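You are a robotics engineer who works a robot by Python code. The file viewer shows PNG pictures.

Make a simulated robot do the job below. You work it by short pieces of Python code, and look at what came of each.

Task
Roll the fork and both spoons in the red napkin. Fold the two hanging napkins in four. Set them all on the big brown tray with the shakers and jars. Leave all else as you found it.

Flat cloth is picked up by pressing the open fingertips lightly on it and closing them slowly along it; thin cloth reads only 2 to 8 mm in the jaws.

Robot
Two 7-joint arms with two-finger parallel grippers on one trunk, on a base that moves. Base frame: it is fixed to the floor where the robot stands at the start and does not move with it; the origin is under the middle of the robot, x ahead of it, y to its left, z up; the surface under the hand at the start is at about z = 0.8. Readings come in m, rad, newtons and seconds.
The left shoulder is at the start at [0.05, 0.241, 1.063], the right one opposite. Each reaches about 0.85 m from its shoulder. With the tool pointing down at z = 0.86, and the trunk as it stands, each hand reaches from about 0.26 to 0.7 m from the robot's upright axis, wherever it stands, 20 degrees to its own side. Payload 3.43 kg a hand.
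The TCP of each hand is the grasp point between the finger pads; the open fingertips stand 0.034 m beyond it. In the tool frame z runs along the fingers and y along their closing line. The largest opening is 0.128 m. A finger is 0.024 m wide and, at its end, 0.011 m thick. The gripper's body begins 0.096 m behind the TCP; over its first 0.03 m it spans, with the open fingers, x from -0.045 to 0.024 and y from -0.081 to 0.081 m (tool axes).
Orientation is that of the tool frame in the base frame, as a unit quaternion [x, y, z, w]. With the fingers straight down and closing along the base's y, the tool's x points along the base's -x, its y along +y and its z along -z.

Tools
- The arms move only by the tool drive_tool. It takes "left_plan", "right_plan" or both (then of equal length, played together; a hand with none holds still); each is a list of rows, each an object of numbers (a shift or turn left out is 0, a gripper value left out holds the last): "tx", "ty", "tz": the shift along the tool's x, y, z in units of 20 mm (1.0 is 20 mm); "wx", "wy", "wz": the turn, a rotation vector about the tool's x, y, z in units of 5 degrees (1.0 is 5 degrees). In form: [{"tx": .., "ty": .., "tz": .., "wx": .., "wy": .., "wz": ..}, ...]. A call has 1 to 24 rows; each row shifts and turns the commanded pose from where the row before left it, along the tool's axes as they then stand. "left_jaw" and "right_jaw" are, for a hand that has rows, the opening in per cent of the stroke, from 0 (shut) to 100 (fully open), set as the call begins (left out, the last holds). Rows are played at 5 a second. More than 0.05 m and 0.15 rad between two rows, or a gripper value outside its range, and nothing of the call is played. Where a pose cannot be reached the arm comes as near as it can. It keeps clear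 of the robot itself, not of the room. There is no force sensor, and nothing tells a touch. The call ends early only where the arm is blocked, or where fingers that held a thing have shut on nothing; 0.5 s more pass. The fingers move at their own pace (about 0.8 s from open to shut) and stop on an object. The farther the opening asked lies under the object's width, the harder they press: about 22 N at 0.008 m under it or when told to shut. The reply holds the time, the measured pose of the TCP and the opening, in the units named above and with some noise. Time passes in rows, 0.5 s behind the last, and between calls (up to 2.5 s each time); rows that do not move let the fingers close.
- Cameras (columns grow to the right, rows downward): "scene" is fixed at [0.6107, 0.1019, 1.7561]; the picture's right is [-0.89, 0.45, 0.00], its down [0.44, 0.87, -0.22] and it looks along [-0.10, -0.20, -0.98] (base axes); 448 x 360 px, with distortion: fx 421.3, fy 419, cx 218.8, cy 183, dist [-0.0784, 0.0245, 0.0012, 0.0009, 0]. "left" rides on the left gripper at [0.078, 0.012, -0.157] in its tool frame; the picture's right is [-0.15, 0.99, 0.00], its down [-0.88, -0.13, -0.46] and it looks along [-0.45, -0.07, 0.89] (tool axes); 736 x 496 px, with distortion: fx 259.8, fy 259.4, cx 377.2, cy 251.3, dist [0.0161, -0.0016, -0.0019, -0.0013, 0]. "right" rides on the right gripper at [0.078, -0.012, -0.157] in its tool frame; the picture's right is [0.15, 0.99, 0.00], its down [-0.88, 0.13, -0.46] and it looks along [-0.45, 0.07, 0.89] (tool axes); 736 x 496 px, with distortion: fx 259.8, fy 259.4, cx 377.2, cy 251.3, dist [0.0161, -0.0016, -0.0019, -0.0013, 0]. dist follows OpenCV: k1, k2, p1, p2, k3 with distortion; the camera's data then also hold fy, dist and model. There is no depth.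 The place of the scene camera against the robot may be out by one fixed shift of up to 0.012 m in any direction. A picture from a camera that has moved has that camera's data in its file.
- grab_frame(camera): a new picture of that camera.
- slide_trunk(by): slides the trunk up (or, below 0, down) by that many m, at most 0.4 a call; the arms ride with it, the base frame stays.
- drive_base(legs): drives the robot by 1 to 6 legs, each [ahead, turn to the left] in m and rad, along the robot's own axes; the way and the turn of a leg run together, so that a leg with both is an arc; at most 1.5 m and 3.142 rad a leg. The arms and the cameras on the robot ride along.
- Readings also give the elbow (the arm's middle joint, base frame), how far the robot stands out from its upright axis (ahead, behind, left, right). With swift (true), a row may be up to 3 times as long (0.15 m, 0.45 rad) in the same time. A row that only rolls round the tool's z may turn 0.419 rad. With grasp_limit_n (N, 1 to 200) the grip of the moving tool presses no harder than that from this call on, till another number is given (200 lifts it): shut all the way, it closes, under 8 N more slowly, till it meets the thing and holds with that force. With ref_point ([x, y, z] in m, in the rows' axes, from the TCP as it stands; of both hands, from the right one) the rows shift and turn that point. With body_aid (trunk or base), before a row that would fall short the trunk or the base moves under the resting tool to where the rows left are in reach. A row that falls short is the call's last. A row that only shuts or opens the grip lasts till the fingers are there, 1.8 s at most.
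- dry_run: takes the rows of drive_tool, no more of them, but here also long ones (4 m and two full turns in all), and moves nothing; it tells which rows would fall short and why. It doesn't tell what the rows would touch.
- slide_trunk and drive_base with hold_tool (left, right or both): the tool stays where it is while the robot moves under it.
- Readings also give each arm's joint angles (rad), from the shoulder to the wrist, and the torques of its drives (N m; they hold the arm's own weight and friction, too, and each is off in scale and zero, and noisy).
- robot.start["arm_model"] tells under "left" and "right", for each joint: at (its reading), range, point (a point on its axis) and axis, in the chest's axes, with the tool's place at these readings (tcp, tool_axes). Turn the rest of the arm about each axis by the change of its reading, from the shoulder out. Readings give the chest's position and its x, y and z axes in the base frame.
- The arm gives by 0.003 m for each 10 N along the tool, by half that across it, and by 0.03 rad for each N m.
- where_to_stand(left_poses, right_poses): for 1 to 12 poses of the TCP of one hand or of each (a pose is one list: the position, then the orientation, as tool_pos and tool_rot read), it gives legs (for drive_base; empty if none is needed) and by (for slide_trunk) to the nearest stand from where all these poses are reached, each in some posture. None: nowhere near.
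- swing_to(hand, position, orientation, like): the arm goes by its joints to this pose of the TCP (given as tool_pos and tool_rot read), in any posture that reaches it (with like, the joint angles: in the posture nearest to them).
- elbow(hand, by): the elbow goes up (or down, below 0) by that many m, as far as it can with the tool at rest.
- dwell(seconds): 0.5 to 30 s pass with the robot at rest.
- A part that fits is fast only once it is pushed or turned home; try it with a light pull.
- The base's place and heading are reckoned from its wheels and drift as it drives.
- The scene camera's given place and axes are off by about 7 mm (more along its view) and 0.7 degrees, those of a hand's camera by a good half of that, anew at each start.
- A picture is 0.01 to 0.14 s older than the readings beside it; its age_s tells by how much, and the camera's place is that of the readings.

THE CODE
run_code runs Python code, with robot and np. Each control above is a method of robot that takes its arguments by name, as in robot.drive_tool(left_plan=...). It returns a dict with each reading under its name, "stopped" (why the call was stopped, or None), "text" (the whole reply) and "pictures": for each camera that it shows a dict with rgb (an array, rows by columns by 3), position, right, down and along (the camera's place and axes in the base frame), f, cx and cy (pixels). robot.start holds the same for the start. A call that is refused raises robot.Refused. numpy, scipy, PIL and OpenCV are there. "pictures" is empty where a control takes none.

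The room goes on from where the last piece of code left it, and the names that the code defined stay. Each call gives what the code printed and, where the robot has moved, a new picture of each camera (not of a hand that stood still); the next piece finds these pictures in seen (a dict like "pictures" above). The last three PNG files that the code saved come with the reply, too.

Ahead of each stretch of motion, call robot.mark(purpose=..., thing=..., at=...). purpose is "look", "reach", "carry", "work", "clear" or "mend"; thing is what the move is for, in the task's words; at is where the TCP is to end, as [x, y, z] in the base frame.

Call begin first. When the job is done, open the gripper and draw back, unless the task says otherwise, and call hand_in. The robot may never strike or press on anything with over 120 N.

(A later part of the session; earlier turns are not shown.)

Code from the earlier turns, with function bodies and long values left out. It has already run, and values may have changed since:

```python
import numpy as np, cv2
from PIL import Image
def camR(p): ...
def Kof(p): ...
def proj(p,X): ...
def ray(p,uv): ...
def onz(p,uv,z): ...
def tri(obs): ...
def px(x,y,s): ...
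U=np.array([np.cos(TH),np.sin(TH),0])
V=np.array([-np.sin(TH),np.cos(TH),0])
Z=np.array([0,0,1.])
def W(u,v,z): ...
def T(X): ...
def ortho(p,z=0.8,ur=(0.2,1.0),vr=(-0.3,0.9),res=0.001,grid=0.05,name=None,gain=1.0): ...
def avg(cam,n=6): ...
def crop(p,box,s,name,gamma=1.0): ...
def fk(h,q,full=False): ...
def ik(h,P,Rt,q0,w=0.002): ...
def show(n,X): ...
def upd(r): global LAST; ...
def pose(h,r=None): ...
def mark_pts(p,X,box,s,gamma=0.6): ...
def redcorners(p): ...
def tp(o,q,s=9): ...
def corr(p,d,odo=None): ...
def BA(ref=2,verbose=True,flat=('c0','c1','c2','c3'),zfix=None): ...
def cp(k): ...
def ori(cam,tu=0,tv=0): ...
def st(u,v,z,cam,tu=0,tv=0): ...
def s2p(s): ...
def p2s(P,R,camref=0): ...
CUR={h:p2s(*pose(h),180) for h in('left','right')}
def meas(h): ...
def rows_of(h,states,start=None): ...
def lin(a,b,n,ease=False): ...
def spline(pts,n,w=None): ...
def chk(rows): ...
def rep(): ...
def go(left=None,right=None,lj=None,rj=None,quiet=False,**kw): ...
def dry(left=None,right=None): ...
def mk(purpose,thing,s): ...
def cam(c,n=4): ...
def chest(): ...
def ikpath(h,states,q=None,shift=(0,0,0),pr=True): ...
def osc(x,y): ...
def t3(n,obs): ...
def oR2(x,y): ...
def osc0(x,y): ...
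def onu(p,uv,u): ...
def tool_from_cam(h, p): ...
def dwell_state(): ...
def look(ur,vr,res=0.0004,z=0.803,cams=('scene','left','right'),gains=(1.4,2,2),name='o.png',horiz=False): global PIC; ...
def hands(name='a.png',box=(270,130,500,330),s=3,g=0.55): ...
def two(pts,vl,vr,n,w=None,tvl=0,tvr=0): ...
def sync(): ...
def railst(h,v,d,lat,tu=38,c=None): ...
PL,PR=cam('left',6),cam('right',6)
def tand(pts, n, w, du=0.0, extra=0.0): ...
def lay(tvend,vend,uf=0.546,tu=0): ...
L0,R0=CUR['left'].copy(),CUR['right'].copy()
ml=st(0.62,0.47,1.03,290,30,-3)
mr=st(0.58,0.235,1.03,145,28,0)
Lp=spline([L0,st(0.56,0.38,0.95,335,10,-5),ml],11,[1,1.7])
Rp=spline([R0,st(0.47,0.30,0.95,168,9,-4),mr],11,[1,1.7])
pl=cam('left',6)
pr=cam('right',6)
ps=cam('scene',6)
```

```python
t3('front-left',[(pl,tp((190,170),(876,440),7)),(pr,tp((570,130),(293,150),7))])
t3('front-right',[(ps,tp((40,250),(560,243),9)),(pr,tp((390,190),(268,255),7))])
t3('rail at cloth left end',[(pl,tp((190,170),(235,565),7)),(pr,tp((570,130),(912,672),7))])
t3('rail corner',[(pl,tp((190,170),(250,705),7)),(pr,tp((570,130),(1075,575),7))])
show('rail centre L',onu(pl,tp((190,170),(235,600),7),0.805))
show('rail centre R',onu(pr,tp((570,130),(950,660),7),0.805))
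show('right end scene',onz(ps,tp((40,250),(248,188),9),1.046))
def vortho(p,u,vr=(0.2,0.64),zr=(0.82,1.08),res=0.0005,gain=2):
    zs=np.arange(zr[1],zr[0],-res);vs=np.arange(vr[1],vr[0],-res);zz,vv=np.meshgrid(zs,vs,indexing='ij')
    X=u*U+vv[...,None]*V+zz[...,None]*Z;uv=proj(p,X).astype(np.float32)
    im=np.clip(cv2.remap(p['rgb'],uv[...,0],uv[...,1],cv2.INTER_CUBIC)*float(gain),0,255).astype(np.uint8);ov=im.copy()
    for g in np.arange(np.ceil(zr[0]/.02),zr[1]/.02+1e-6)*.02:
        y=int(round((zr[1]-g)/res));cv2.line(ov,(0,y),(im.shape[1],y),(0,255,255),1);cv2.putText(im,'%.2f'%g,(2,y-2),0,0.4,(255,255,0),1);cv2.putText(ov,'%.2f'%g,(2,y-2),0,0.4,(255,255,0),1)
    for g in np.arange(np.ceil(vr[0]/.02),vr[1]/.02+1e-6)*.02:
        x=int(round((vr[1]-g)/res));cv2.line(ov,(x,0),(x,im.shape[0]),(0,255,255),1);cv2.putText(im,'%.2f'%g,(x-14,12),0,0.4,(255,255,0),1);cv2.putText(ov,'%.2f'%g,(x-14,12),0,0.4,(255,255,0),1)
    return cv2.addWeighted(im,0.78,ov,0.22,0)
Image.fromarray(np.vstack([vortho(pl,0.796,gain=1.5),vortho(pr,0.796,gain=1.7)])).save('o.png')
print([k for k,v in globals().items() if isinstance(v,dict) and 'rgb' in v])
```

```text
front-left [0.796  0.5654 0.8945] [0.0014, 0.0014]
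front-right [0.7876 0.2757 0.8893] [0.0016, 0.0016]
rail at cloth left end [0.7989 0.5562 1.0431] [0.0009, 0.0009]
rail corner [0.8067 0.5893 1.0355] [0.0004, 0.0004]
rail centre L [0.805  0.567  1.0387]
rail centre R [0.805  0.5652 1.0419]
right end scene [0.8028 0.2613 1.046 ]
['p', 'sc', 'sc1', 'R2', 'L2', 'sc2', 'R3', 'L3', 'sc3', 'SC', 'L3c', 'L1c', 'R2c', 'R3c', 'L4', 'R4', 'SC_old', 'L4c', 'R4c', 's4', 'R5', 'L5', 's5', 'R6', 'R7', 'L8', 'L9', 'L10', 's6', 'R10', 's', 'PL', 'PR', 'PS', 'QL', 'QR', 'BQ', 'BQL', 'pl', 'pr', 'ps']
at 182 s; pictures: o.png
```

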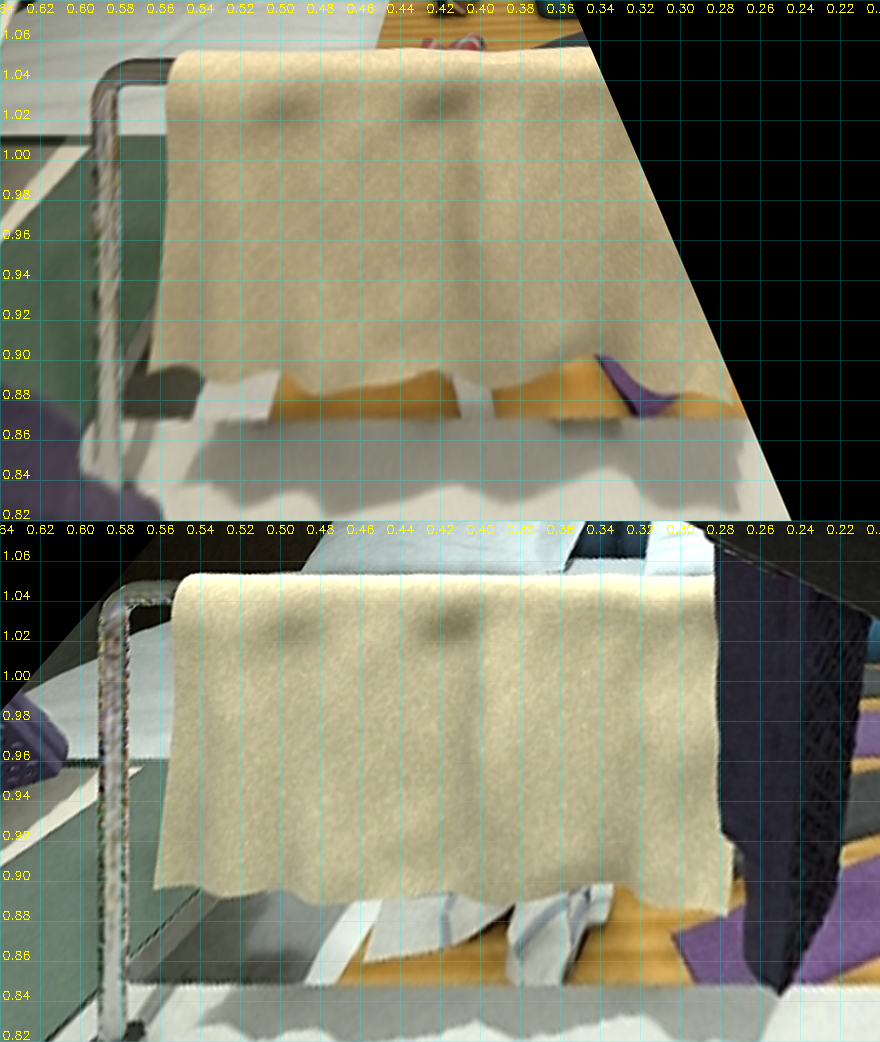

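```python
ims=[]
names=[]
for k in ['R2c','L3c','R3c','L4c','R4c','R5','L5','R6','R7','L8','L9','L10','R10','PL','PR','QL','QR','BQ','BQL']:
    p=globals()[k]
    uv=proj(p,W(0.805,0.265,0.92))
    if 0<uv[0]<736 and 0<uv[1]<496:
        print(k,np.round(T(p['position']),3),np.round(uv))
        a=(255*(p['rgb']/255.)**0.6).astype(np.uint8)
        im=Image.fromarray(a).crop((int(uv[0])-50,int(uv[1])-50,int(uv[0])+50,int(uv[1])+50)).resize((500,500),Image.BICUBIC)
        im=np.array(im);cv2.putText(im,k,(5,20),0,0.7,(255,0,0),2);ims.append(im)
while len(ims)%3: ims.append(np.zeros((500,500,3),np.uint8))
Image.fromarray(np.vstack([np.hstack(ims[i:i+3]) for i in range(0,len(ims),3)])).save('a.png')
```

```text
L3c [0.49  0.516 1.119] [207. 423.]
R3c [0.376 0.029 1.159] [474. 437.]
L4c [0.642 0.379 1.053] [634. 286.]
R4c [ 0.677 -0.065  1.032] [265. 450.]
L9 [0.668 0.325 1.002] [598. 245.]
PR [0.403 0.239 0.972] [719. 145.]
QL [0.69  0.115 1.17 ] [450. 265.]
BQ [0.589 0.238 1.098] [419.  93.]
BQL [0.593 0.35  1.101] [320.   6.]
at 182 s; pictures: a.png
```

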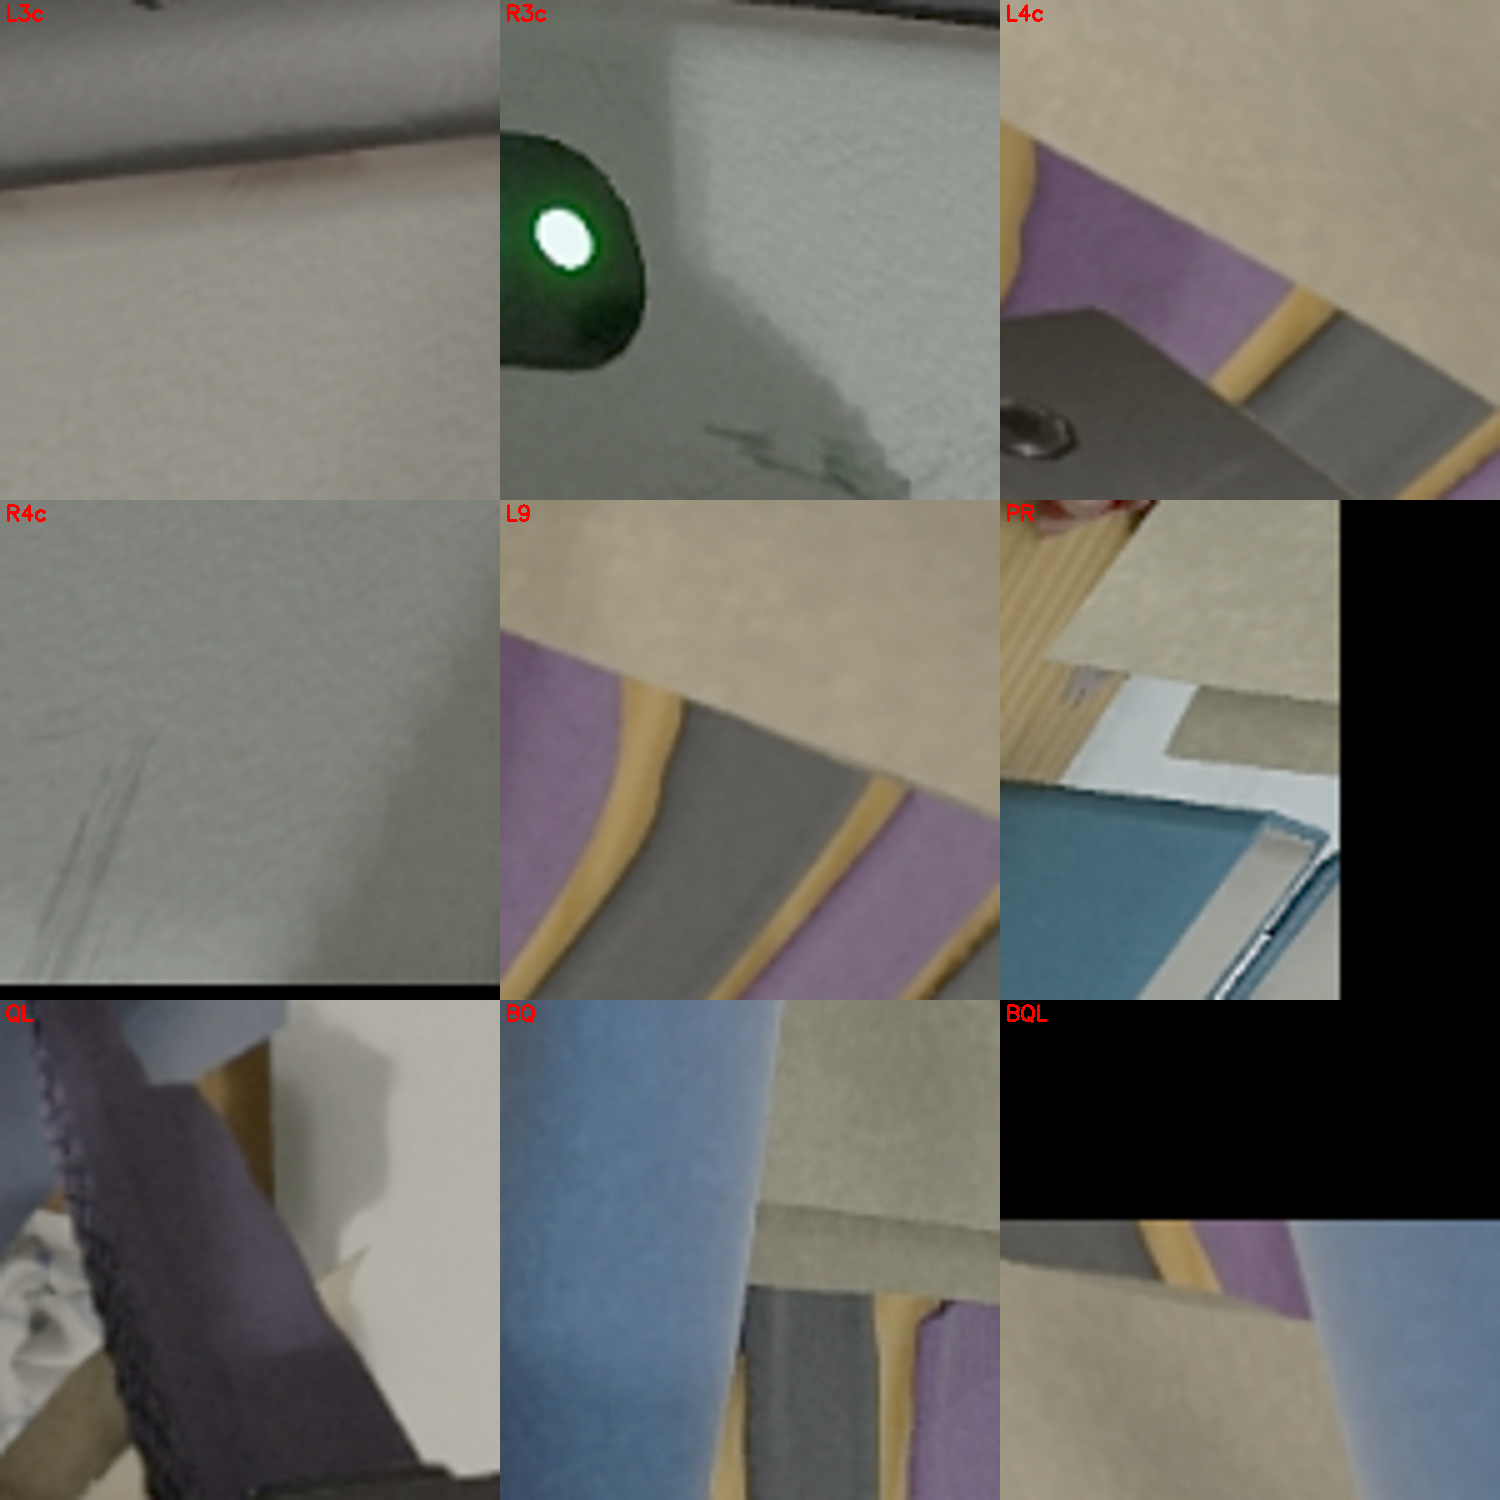

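```python
uv=proj(PR,W(0.805,0.265,0.92));o=(int(uv[0])-50,int(uv[1])-50)
show('front corner',onu(PR,tp(o,(42,158),5),0.79))
show('back corner',onu(PR,tp(o,(165,252),5),0.815))
L0,R0=CUR['left'].copy(),CUR['right'].copy()
VL,VR=0.533,0.287
pL=railst('left',VL,-0.035,0,38);pR=railst('right',VR,-0.035,0,38)
Lp=spline([L0,railst('left',VL-0.01,-0.085,0,38)+[0,0,0,3,0,0],pL],11,[2.5,1]);Rp=spline([R0,railst('right',VR-0.01,-0.085,0,38)+[0,0,0,8,0,0],pR],11,[2.5,1])
dry(Lp,Rp);chk(rows_of('left',Lp));chk(rows_of('right',Rp))
for a,b in zip(Lp,Rp): print(np.round(a,3),np.round(b,3))
```

```text
front corner [0.79   0.2761 0.8885]
back corner [0.815  0.2641 0.9076]
every row is in reach
[  0.641   0.479   1.053 287.078  31.685  -2.789] [  0.61    0.242   1.053 136.859  30.107   0.421]
[  0.661   0.487   1.071 284.368  33.231  -2.596] [  0.637   0.248   1.071 129.32   32.039   0.808]
[  0.68    0.495   1.085 281.876  34.609  -2.424] [  0.662   0.254   1.085 122.396  33.762   1.152]
[  0.697   0.502   1.095 279.605  35.792  -2.276] [  0.685   0.259   1.095 116.103  35.24    1.448]
[  0.713   0.508   1.101 277.56   36.75   -2.156] [  0.706   0.264   1.101 110.454  36.437   1.687]
[  0.728   0.514   1.105 275.745  37.456  -2.068] [  0.725   0.269   1.105 105.465  37.319   1.864]
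[  0.742   0.519   1.107 274.165  37.881  -2.015] [  0.741   0.274   1.107 101.151  37.851   1.97 ]
[  0.754   0.524   1.107 272.822  38.     -2.   ] [ 0.754  0.278  1.107 97.522 38.     2.   ]
[  0.765   0.527   1.101 271.679  38.     -2.   ] [ 0.766  0.281  1.101 94.446 38.     2.   ]
[  0.775   0.53    1.086 270.729  38.     -2.   ] [ 0.776  0.284  1.086 91.909 38.     2.   ]
[  0.783   0.533   1.068 270.     38.     -2.   ] [ 0.783  0.287  1.068 90.    38.     2.   ]
at 182 s; pictures: scene
```

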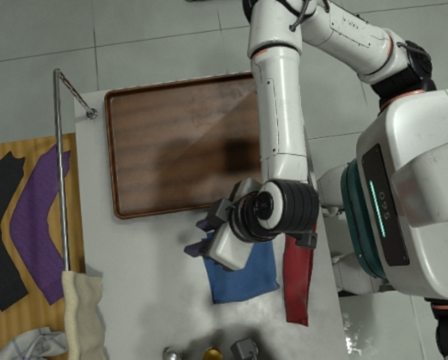

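```python
go(Lp,Rp)
pl=cam('left',6);pr=cam('right',6)
hands('a.png',box=(250,100,520,330),s=3,g=0.6)
for h,p,v in(('left',pl,VL),('right',pr,VR)):
    print(h,[np.round(proj(p,W(0.805,v+dv,1.0405)),1) for dv in(-0.03,0,0.03)])
ims=[]
for h,p,v in(('left',pl,VL),('right',pr,VR)):
    a=(255*(p['rgb']/255.)**0.6).astype(np.uint8);box=(250,100,520,330);s=3
    im=np.array(Image.fromarray(a).crop(box).resize((270*s,230*s),Image.BICUBIC))
    for dv in np.arange(-0.08,0.081,0.01):
        q=(proj(p,W(0.805,v+dv,1.0405))-box[:2]+0.5)*s
        cv2.circle(im,(int(q[0]),int(q[1])),4 if abs(dv)<1e-6 else 2,(255,0,0),-1)
    ims.append(im)
Image.fromarray(np.hstack(ims)).save('a.png')
```

```text
left at [0.7836 0.5313 1.0688] [270.2  37.9  -2. ] err mm [ 0.1 -1.7  0.7] [ 0.2 -0.1 -0. ] w 0.0398 q [2.171, 0.705, -1.861, 1.234, -1.456, 1.222, -1.084]
right at [0.7838 0.2863 1.0682] [89.8 38.1  2. ] err mm [ 0.4 -0.7  0.2] [-0.2  0.1 -0. ] w 0.0398 q [2.082, -0.134, -1.744, 0.761, -1.555, 1.342, -0.641]
left [array([375.5, 181.1]), array([380.5, 214.8]), array([384.9, 245. ])]
right [array([371.6, 243.4]), array([376.2, 213.1]), array([381.4, 179.3])]
at 185 s; pictures: scene, right, left, a.png
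```

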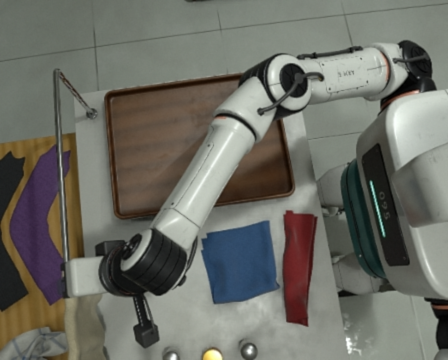

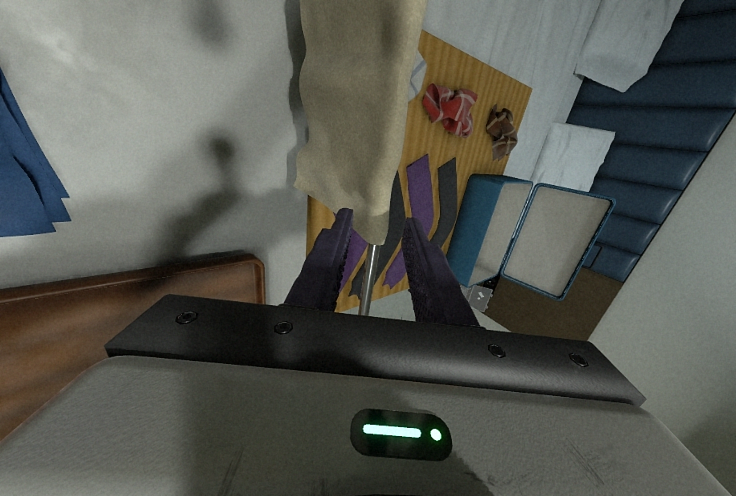

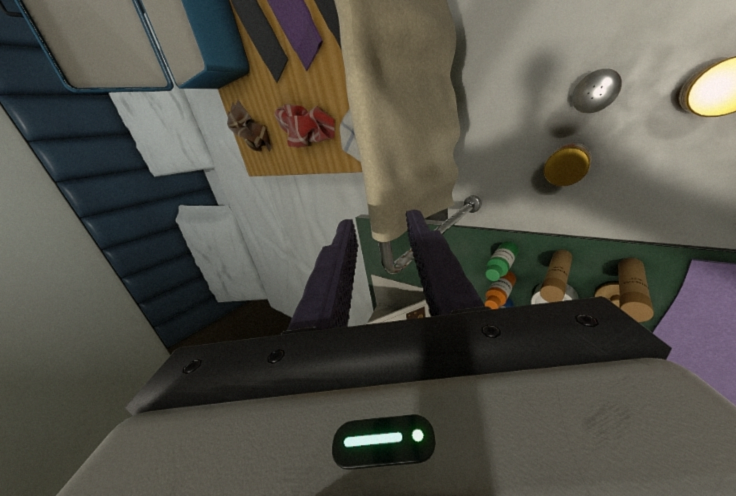

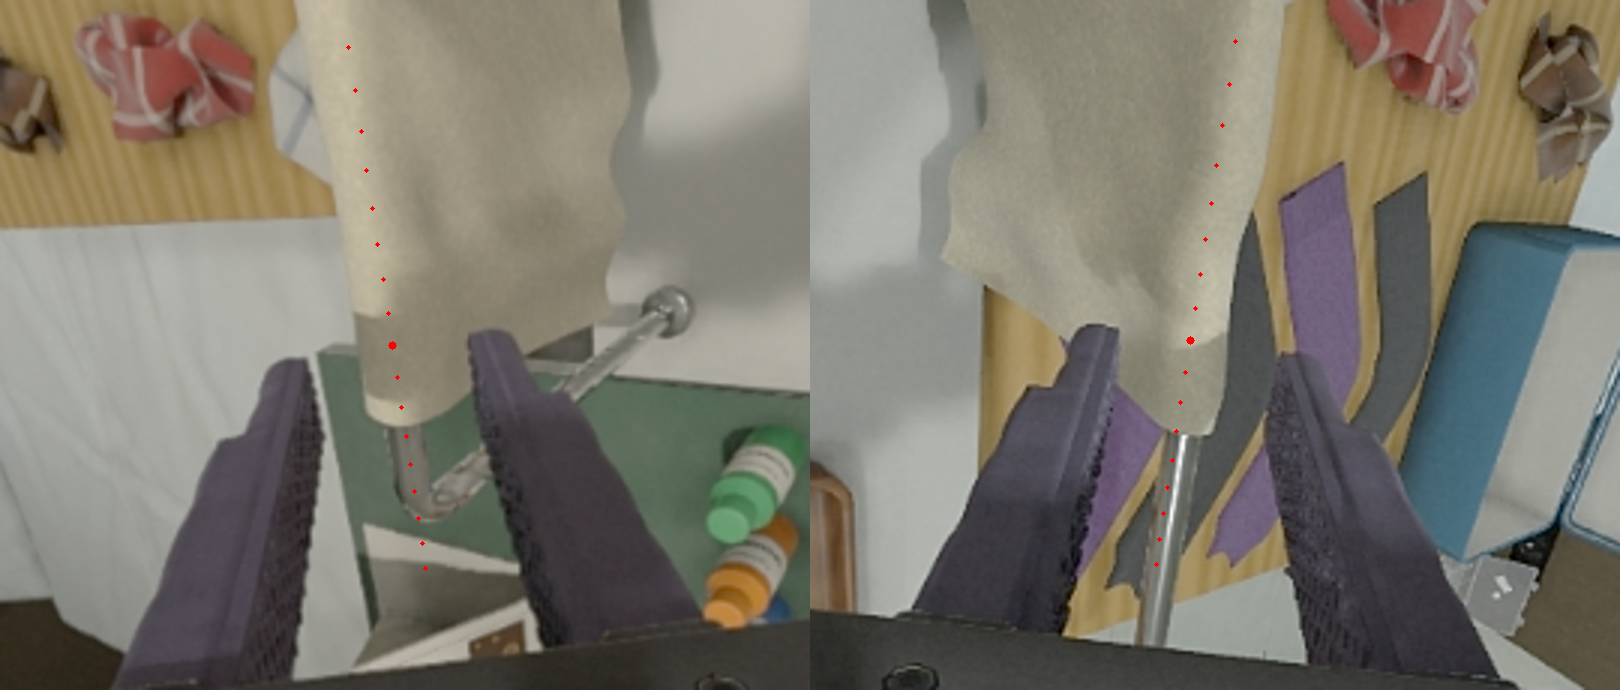

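```python
LL,LR=0.0,0.0015
gL=railst('left',VL,0.011,LL,38);gR=railst('right',VR,0.011,LR,38)
Lp=lin(CUR['left'],gL,4,True);Rp=lin(CUR['right'],gR,4,True)
dry(Lp,Rp)
go(Lp,Rp,quiet=True)
go([gL]*1,[gR]*1,lj=0,rj=0,grasp_limit_n=5)
hands('a.png',box=(250,100,520,330),s=3,g=0.6)
```

```text
every row is in reach
left at [0.8115 0.5321 1.033 ] [270.1  37.9  -1.9] err mm [-0.2 -0.9  1.1] [ 0.1 -0.1  0.1] w 0.0144 q [2.08, 0.665, -1.866, 1.157, -1.475, 1.145, -1.11]
right at [0.8124 0.287  1.0332] [90.  38.1  1.9] err mm [-0.5 -0.   0.4] [-0.   0.1 -0.1] w 0.0144 q [1.995, -0.188, -1.768, 0.63, -1.58, 1.279, -0.707]
at 189 s; pictures: scene, right, left, a.png
```

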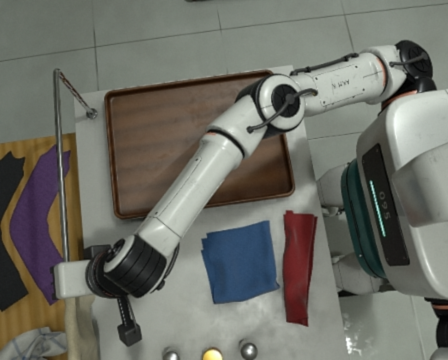

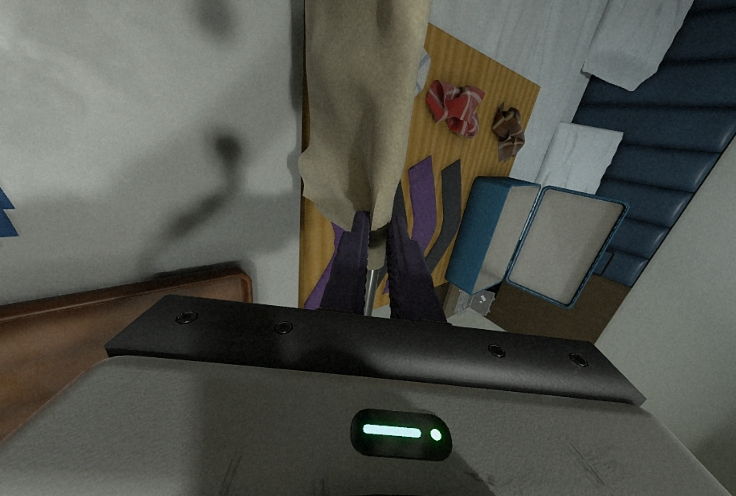

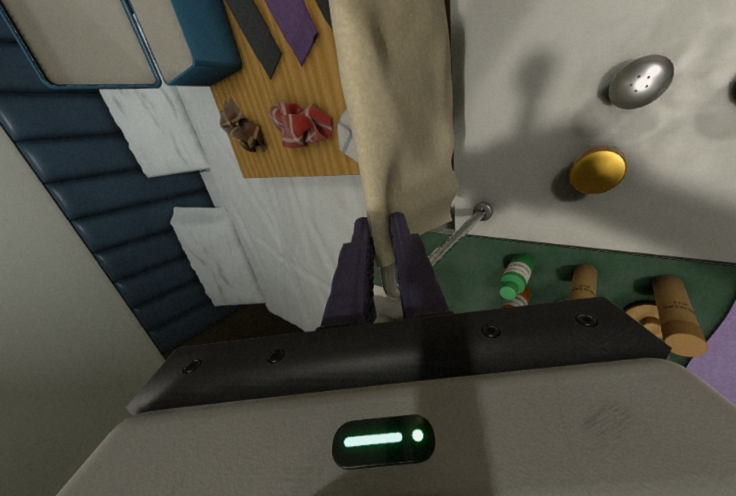

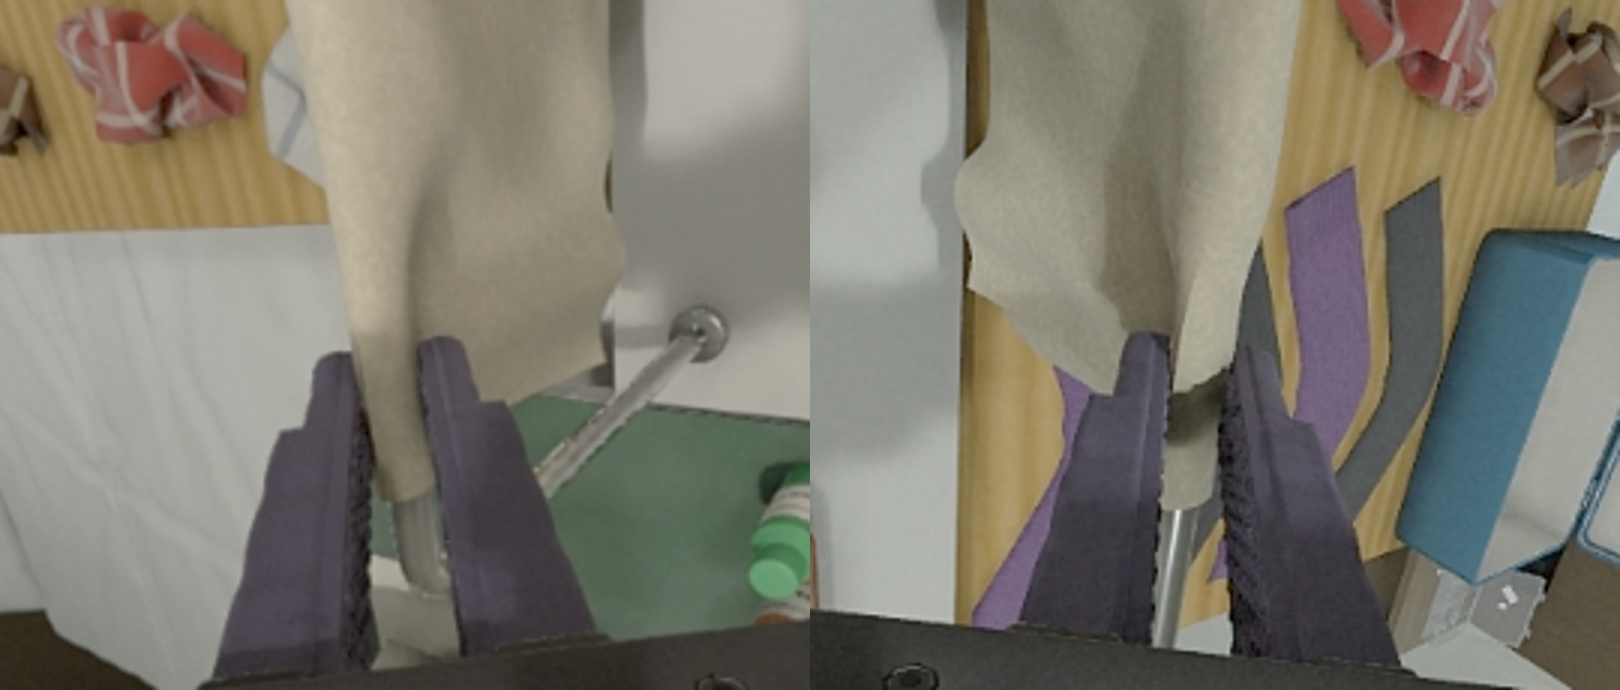

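```python
eL=railst('left',VL,-0.015,LL,38);eR=railst('right',VR,-0.015,LR,38)
mk('work','beige napkin',eL)
go(lin(gL,eL,10)+[eL]*2,lin(gR,eR,10)+[eR]*2,lj=0,rj=0,grasp_limit_n=10)
hands('a.png',box=(250,100,520,330),s=3,g=0.6)
```

```text
left at [0.795  0.5323 1.0538] [270.3  38.2  -2. ] err mm [-0.7 -0.7  1.5] [0.3 0.2 0. ] w 0.0025 q [2.129, 0.696, -1.855, 1.215, -1.477, 1.187, -1.084]
right at [0.7963 0.287  1.0543] [89.7 38.   2.1] err mm [-0.6  0.   1.1] [-0.3 -0.   0.1] w 0.0025 q [2.046, -0.159, -1.751, 0.7, -1.566, 1.318, -0.672]
at 193 s; pictures: scene, right, left, a.png
```

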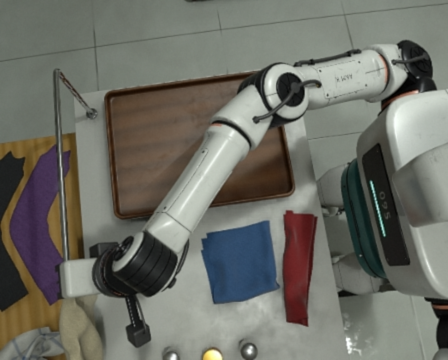

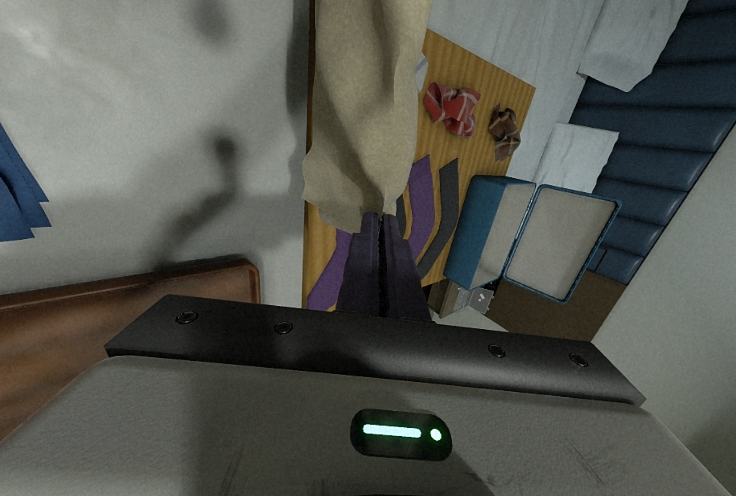

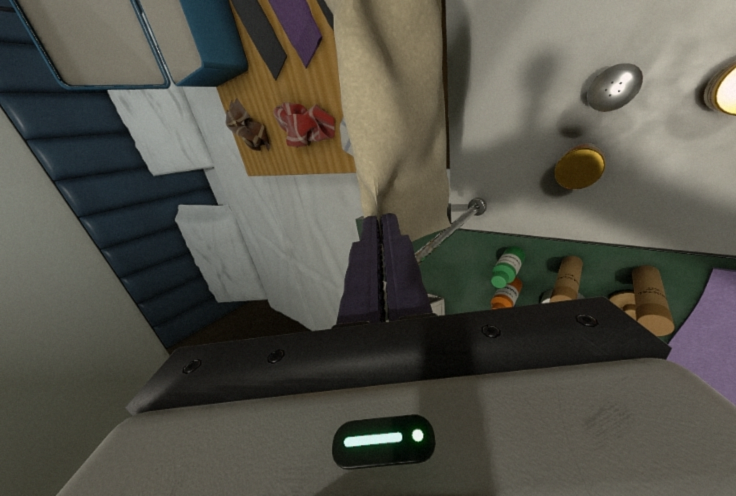

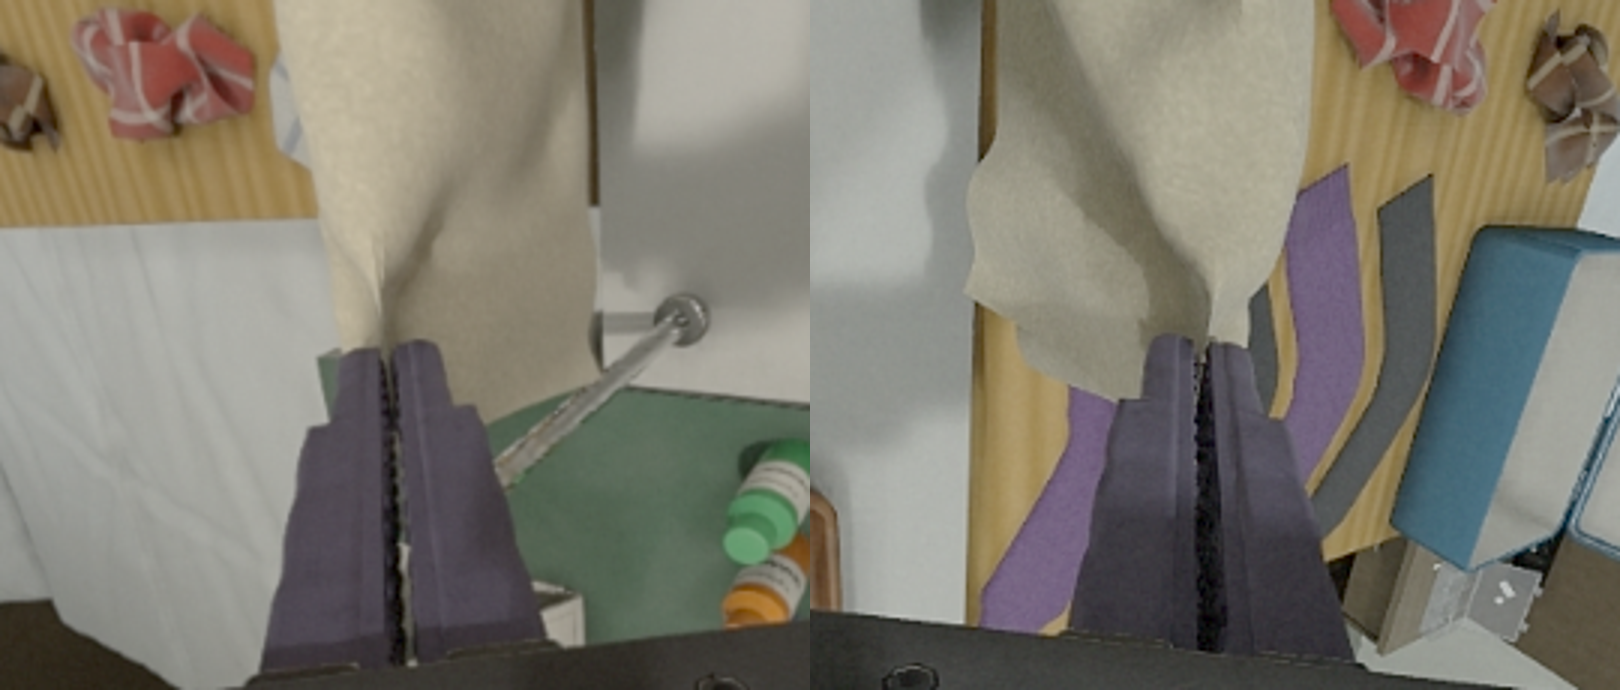

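```python
def ins(pts,n,w):
    # pts: (u, v of left hand, spacing, z, tu); cameras inside
    Lp=spline([CUR['left']]+[st(u,v,z,270,tu,-2) for u,v,s,z,tu in pts],n,w)
    Rp=spline([CUR['right']]+[st(u+0.001,v-s,z,90,tu,2) for u,v,s,z,tu in pts],n,w)
    return Lp,Rp
Lp,Rp=ins([(0.783,0.533,0.248,1.095,43),(0.760,0.53,0.25,1.16,49),(0.728,0.515,0.251,1.195,50),(0.722,0.46,0.252,1.13,46),(0.745,0.415,0.252,0.99,40)],23,[1,1.1,1,1.3,2.4])
dry(Lp,Rp);chk(rows_of('left',Lp));chk(rows_of('right',Rp))
```

```text
every row is in reach
at 193 s; pictures: scene
```

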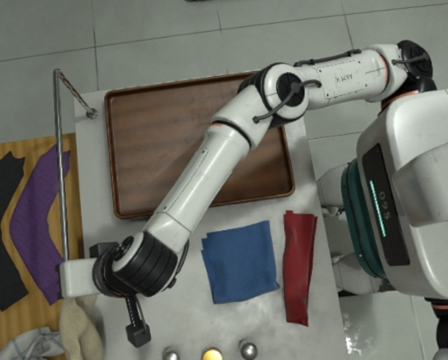

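```python
mk('work','beige napkin',Lp[-1])
go(Lp,Rp,lj=0,rj=0,grasp_limit_n=200)
pl=cam('left',4);pr=cam('right',4)
crop(pl,(250,0,736,330),2,'a.png',0.6);crop(pr,(0,0,486,330),2,'b.png',0.6)
```

```text
left at [0.7443 0.414  0.9907] [269.9  40.   -1.7] err mm [-0.7 -1.   0.7] [-0.1 -0.   0.3] w 0.0022 q [2.147, 0.644, -1.936, 1.651, -1.688, 1.103, -0.548]
right at [0.7459 0.1629 0.9897] [90.3 40.1  1.9] err mm [-0.1 -0.1 -0.3] [ 0.3  0.1 -0.1] w 0.0023 q [2.107, 0.386, -1.874, 1.566, -1.728, 1.192, -0.325]
at 199 s; pictures: scene, right, left, a.png, b.png
```

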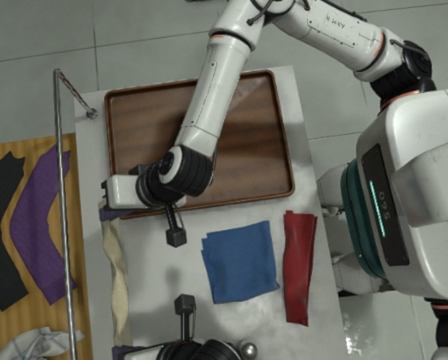

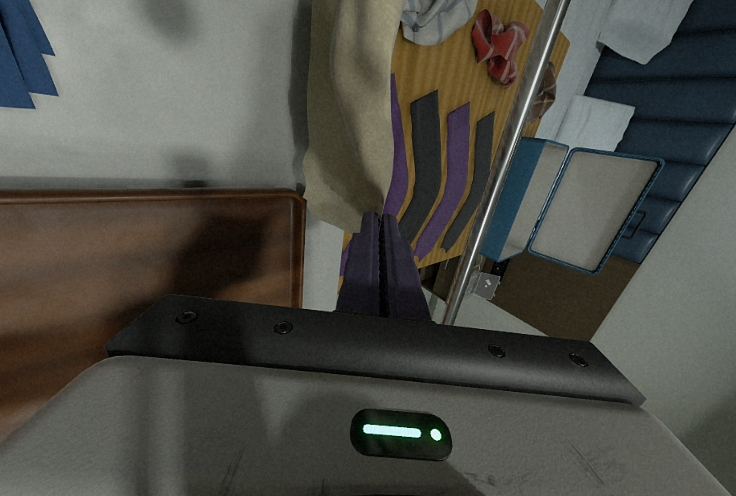

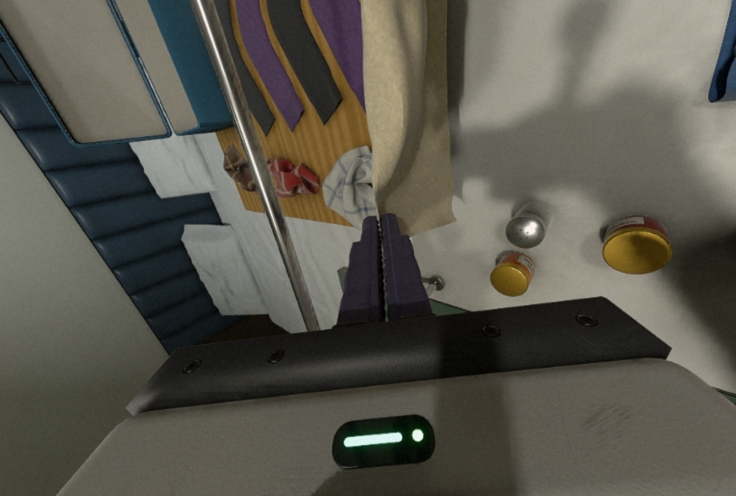

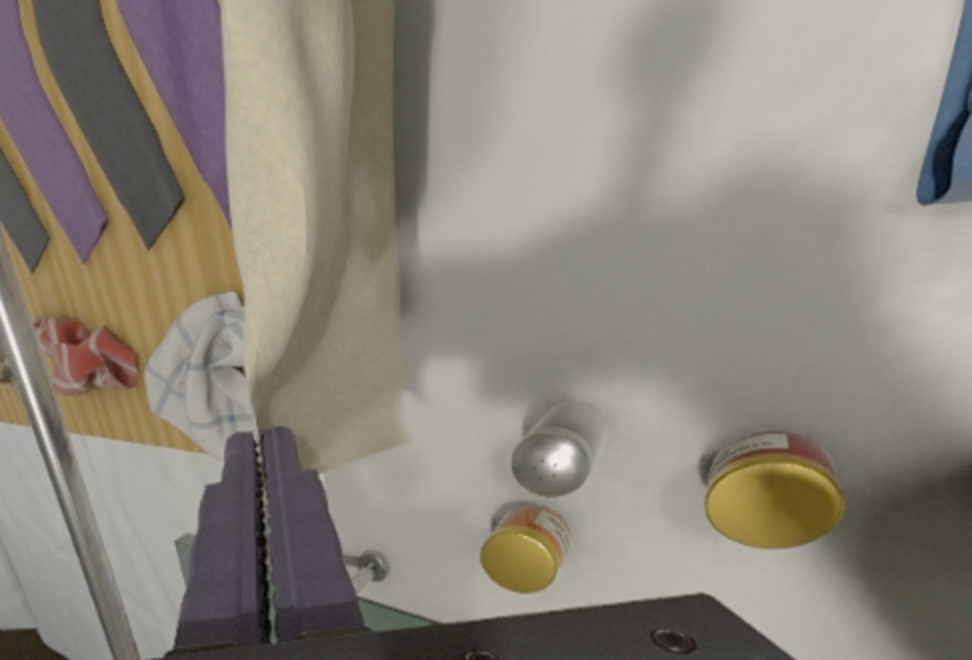

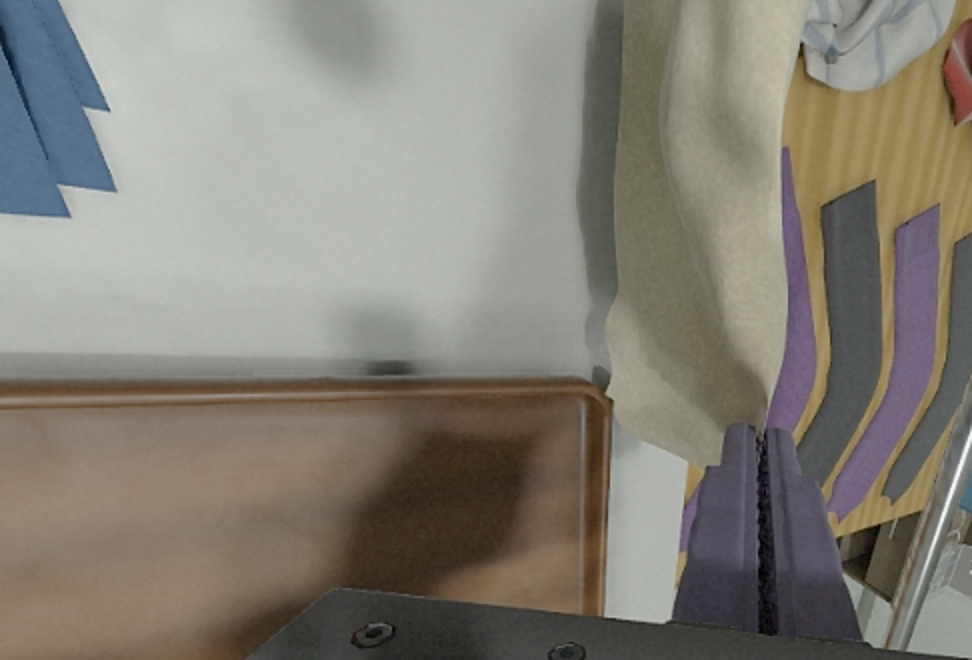

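```python
ps=cam('scene',6)
for z in (0.835,0.845,0.855):
    show('front-left z%.3f'%z,onz(pl,tp((250,0),(409,440),2),z))
    show('front-right z%.3f'%z,onz(pr,tp((0,0),(609,398),2),z))
show('pepper top',onz(pl,tp((250,0),(550,462),2),0.872))
show('jam top',onz(pl,tp((250,0),(775,505),2),0.851))
show('orange top',onz(pl,tp((250,0),(520,558),2),0.853))
look((0.54,0.82),(0.1,0.56),res=0.0006,z=0.803,cams=('left','right'),gains=(2,2))
crop(ps,(80,170,200,360),6,'s.png',0.8)
```

```text
front-left z0.835 [0.7569 0.4646 0.835 ]
front-right z0.835 [0.7633 0.1406 0.835 ]
front-left z0.845 [0.7521 0.4607 0.845 ]
front-right z0.845 [0.7581 0.1437 0.845 ]
front-left z0.855 [0.7474 0.4567 0.855 ]
front-right z0.855 [0.753  0.1467 0.855 ]
pepper top [0.6685 0.4546 0.872 ]
jam top [0.5882 0.4725 0.851 ]
orange top [0.6828 0.5232 0.853 ]
at 199 s; pictures: o.png, s.png
```

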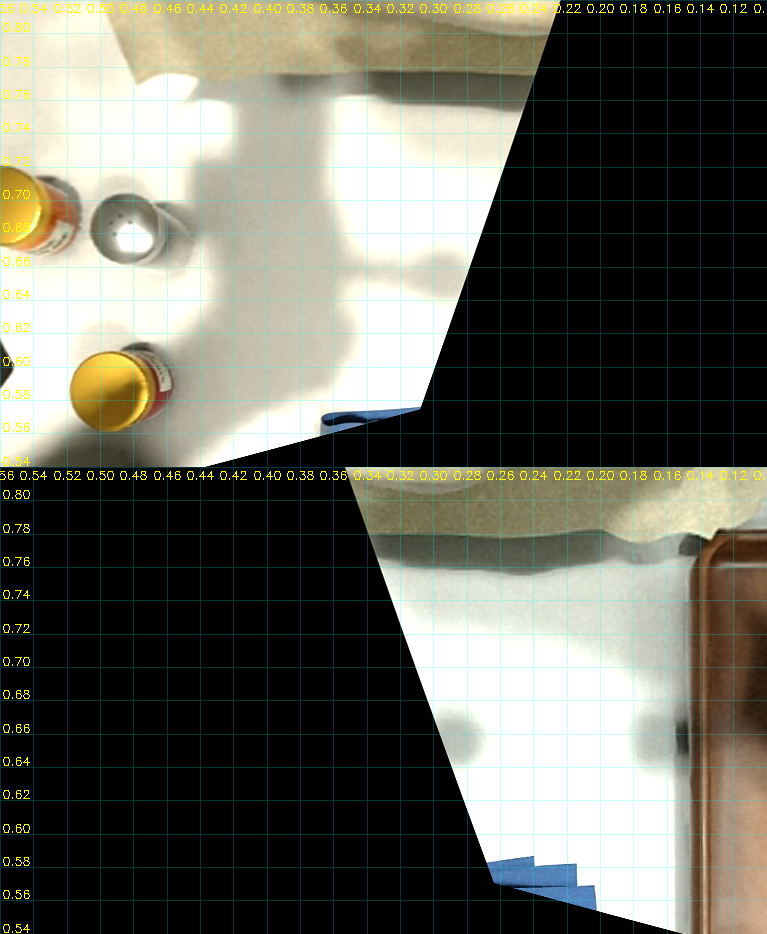

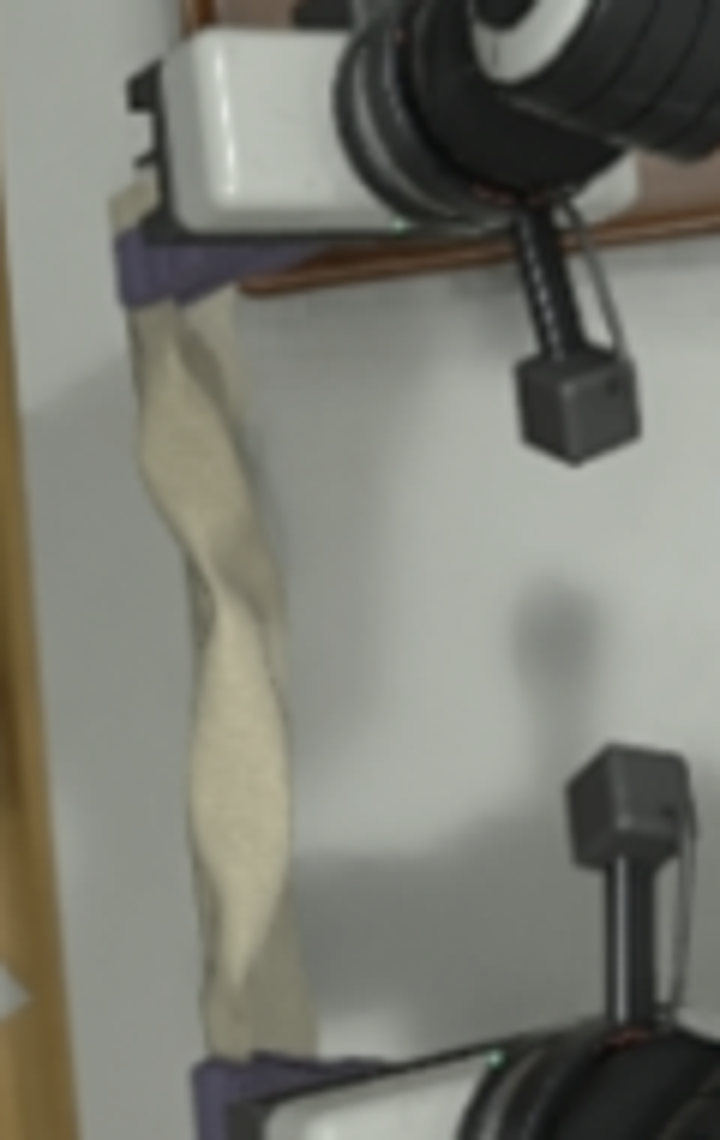

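```python
vl,vr=0.397,0.144
Lw=[(0.746,0.972,39),(0.733,0.945,38),(0.690,0.90,37),(0.642,0.855,38),(0.612,0.828,40),(0.598,0.817,42)]
Rw=[(0.746,0.975,39),(0.733,0.952,38),(0.690,0.912,37),(0.642,0.872,38),(0.612,0.849,40),(0.598,0.841,42)]
w=[1.2,1,2,2.2,1.5,1]
Lp=spline([CUR['left']]+[st(u,vl,z,270,t,-1) for u,z,t in Lw],17,w)
Rp=spline([CUR['right']]+[st(u,vr,z,90,t,1) for u,z,t in Rw],17,w)
dry(Lp,Rp)
```

```text
every row is in reach
at 199 s; pictures: scene
```

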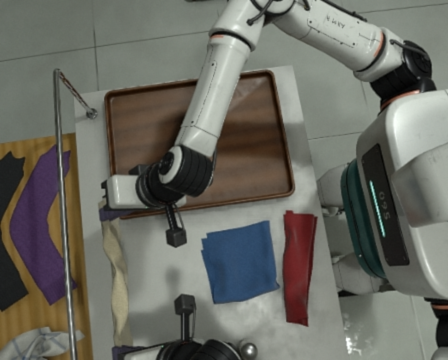

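```python
mk('work','beige napkin',Lp[-1])
go(Lp,Rp)
look((0.54,0.82),(0.08,0.52),res=0.0006,z=0.804,cams=('scene','left','right'),gains=(1.4,1.8,1.8))
crop(PIC['left'],(150,0,560,330),3,'a.png',0.6);crop(PIC['right'],(200,0,610,330),3,'b.png',0.6)
```

```text
left at [0.5975 0.3958 0.8174] [270.1  42.1  -1.1] err mm [-0.5 -1.2  0.4] [ 0.1  0.1 -0.1] w 0.0022 q [1.936, 0.756, -2.143, 2.332, -2.389, 1.192, 0.222]
right at [0.5977 0.1447 0.841 ] [90.1 41.7  1.2] err mm [-0.3  0.7  0. ] [ 0.1 -0.3  0.2] w 0.0023 q [1.976, 0.476, -2.042, 2.257, -2.206, 1.311, 0.384]
at 202 s; pictures: scene, right, left, o.png, a.png, b.png
```

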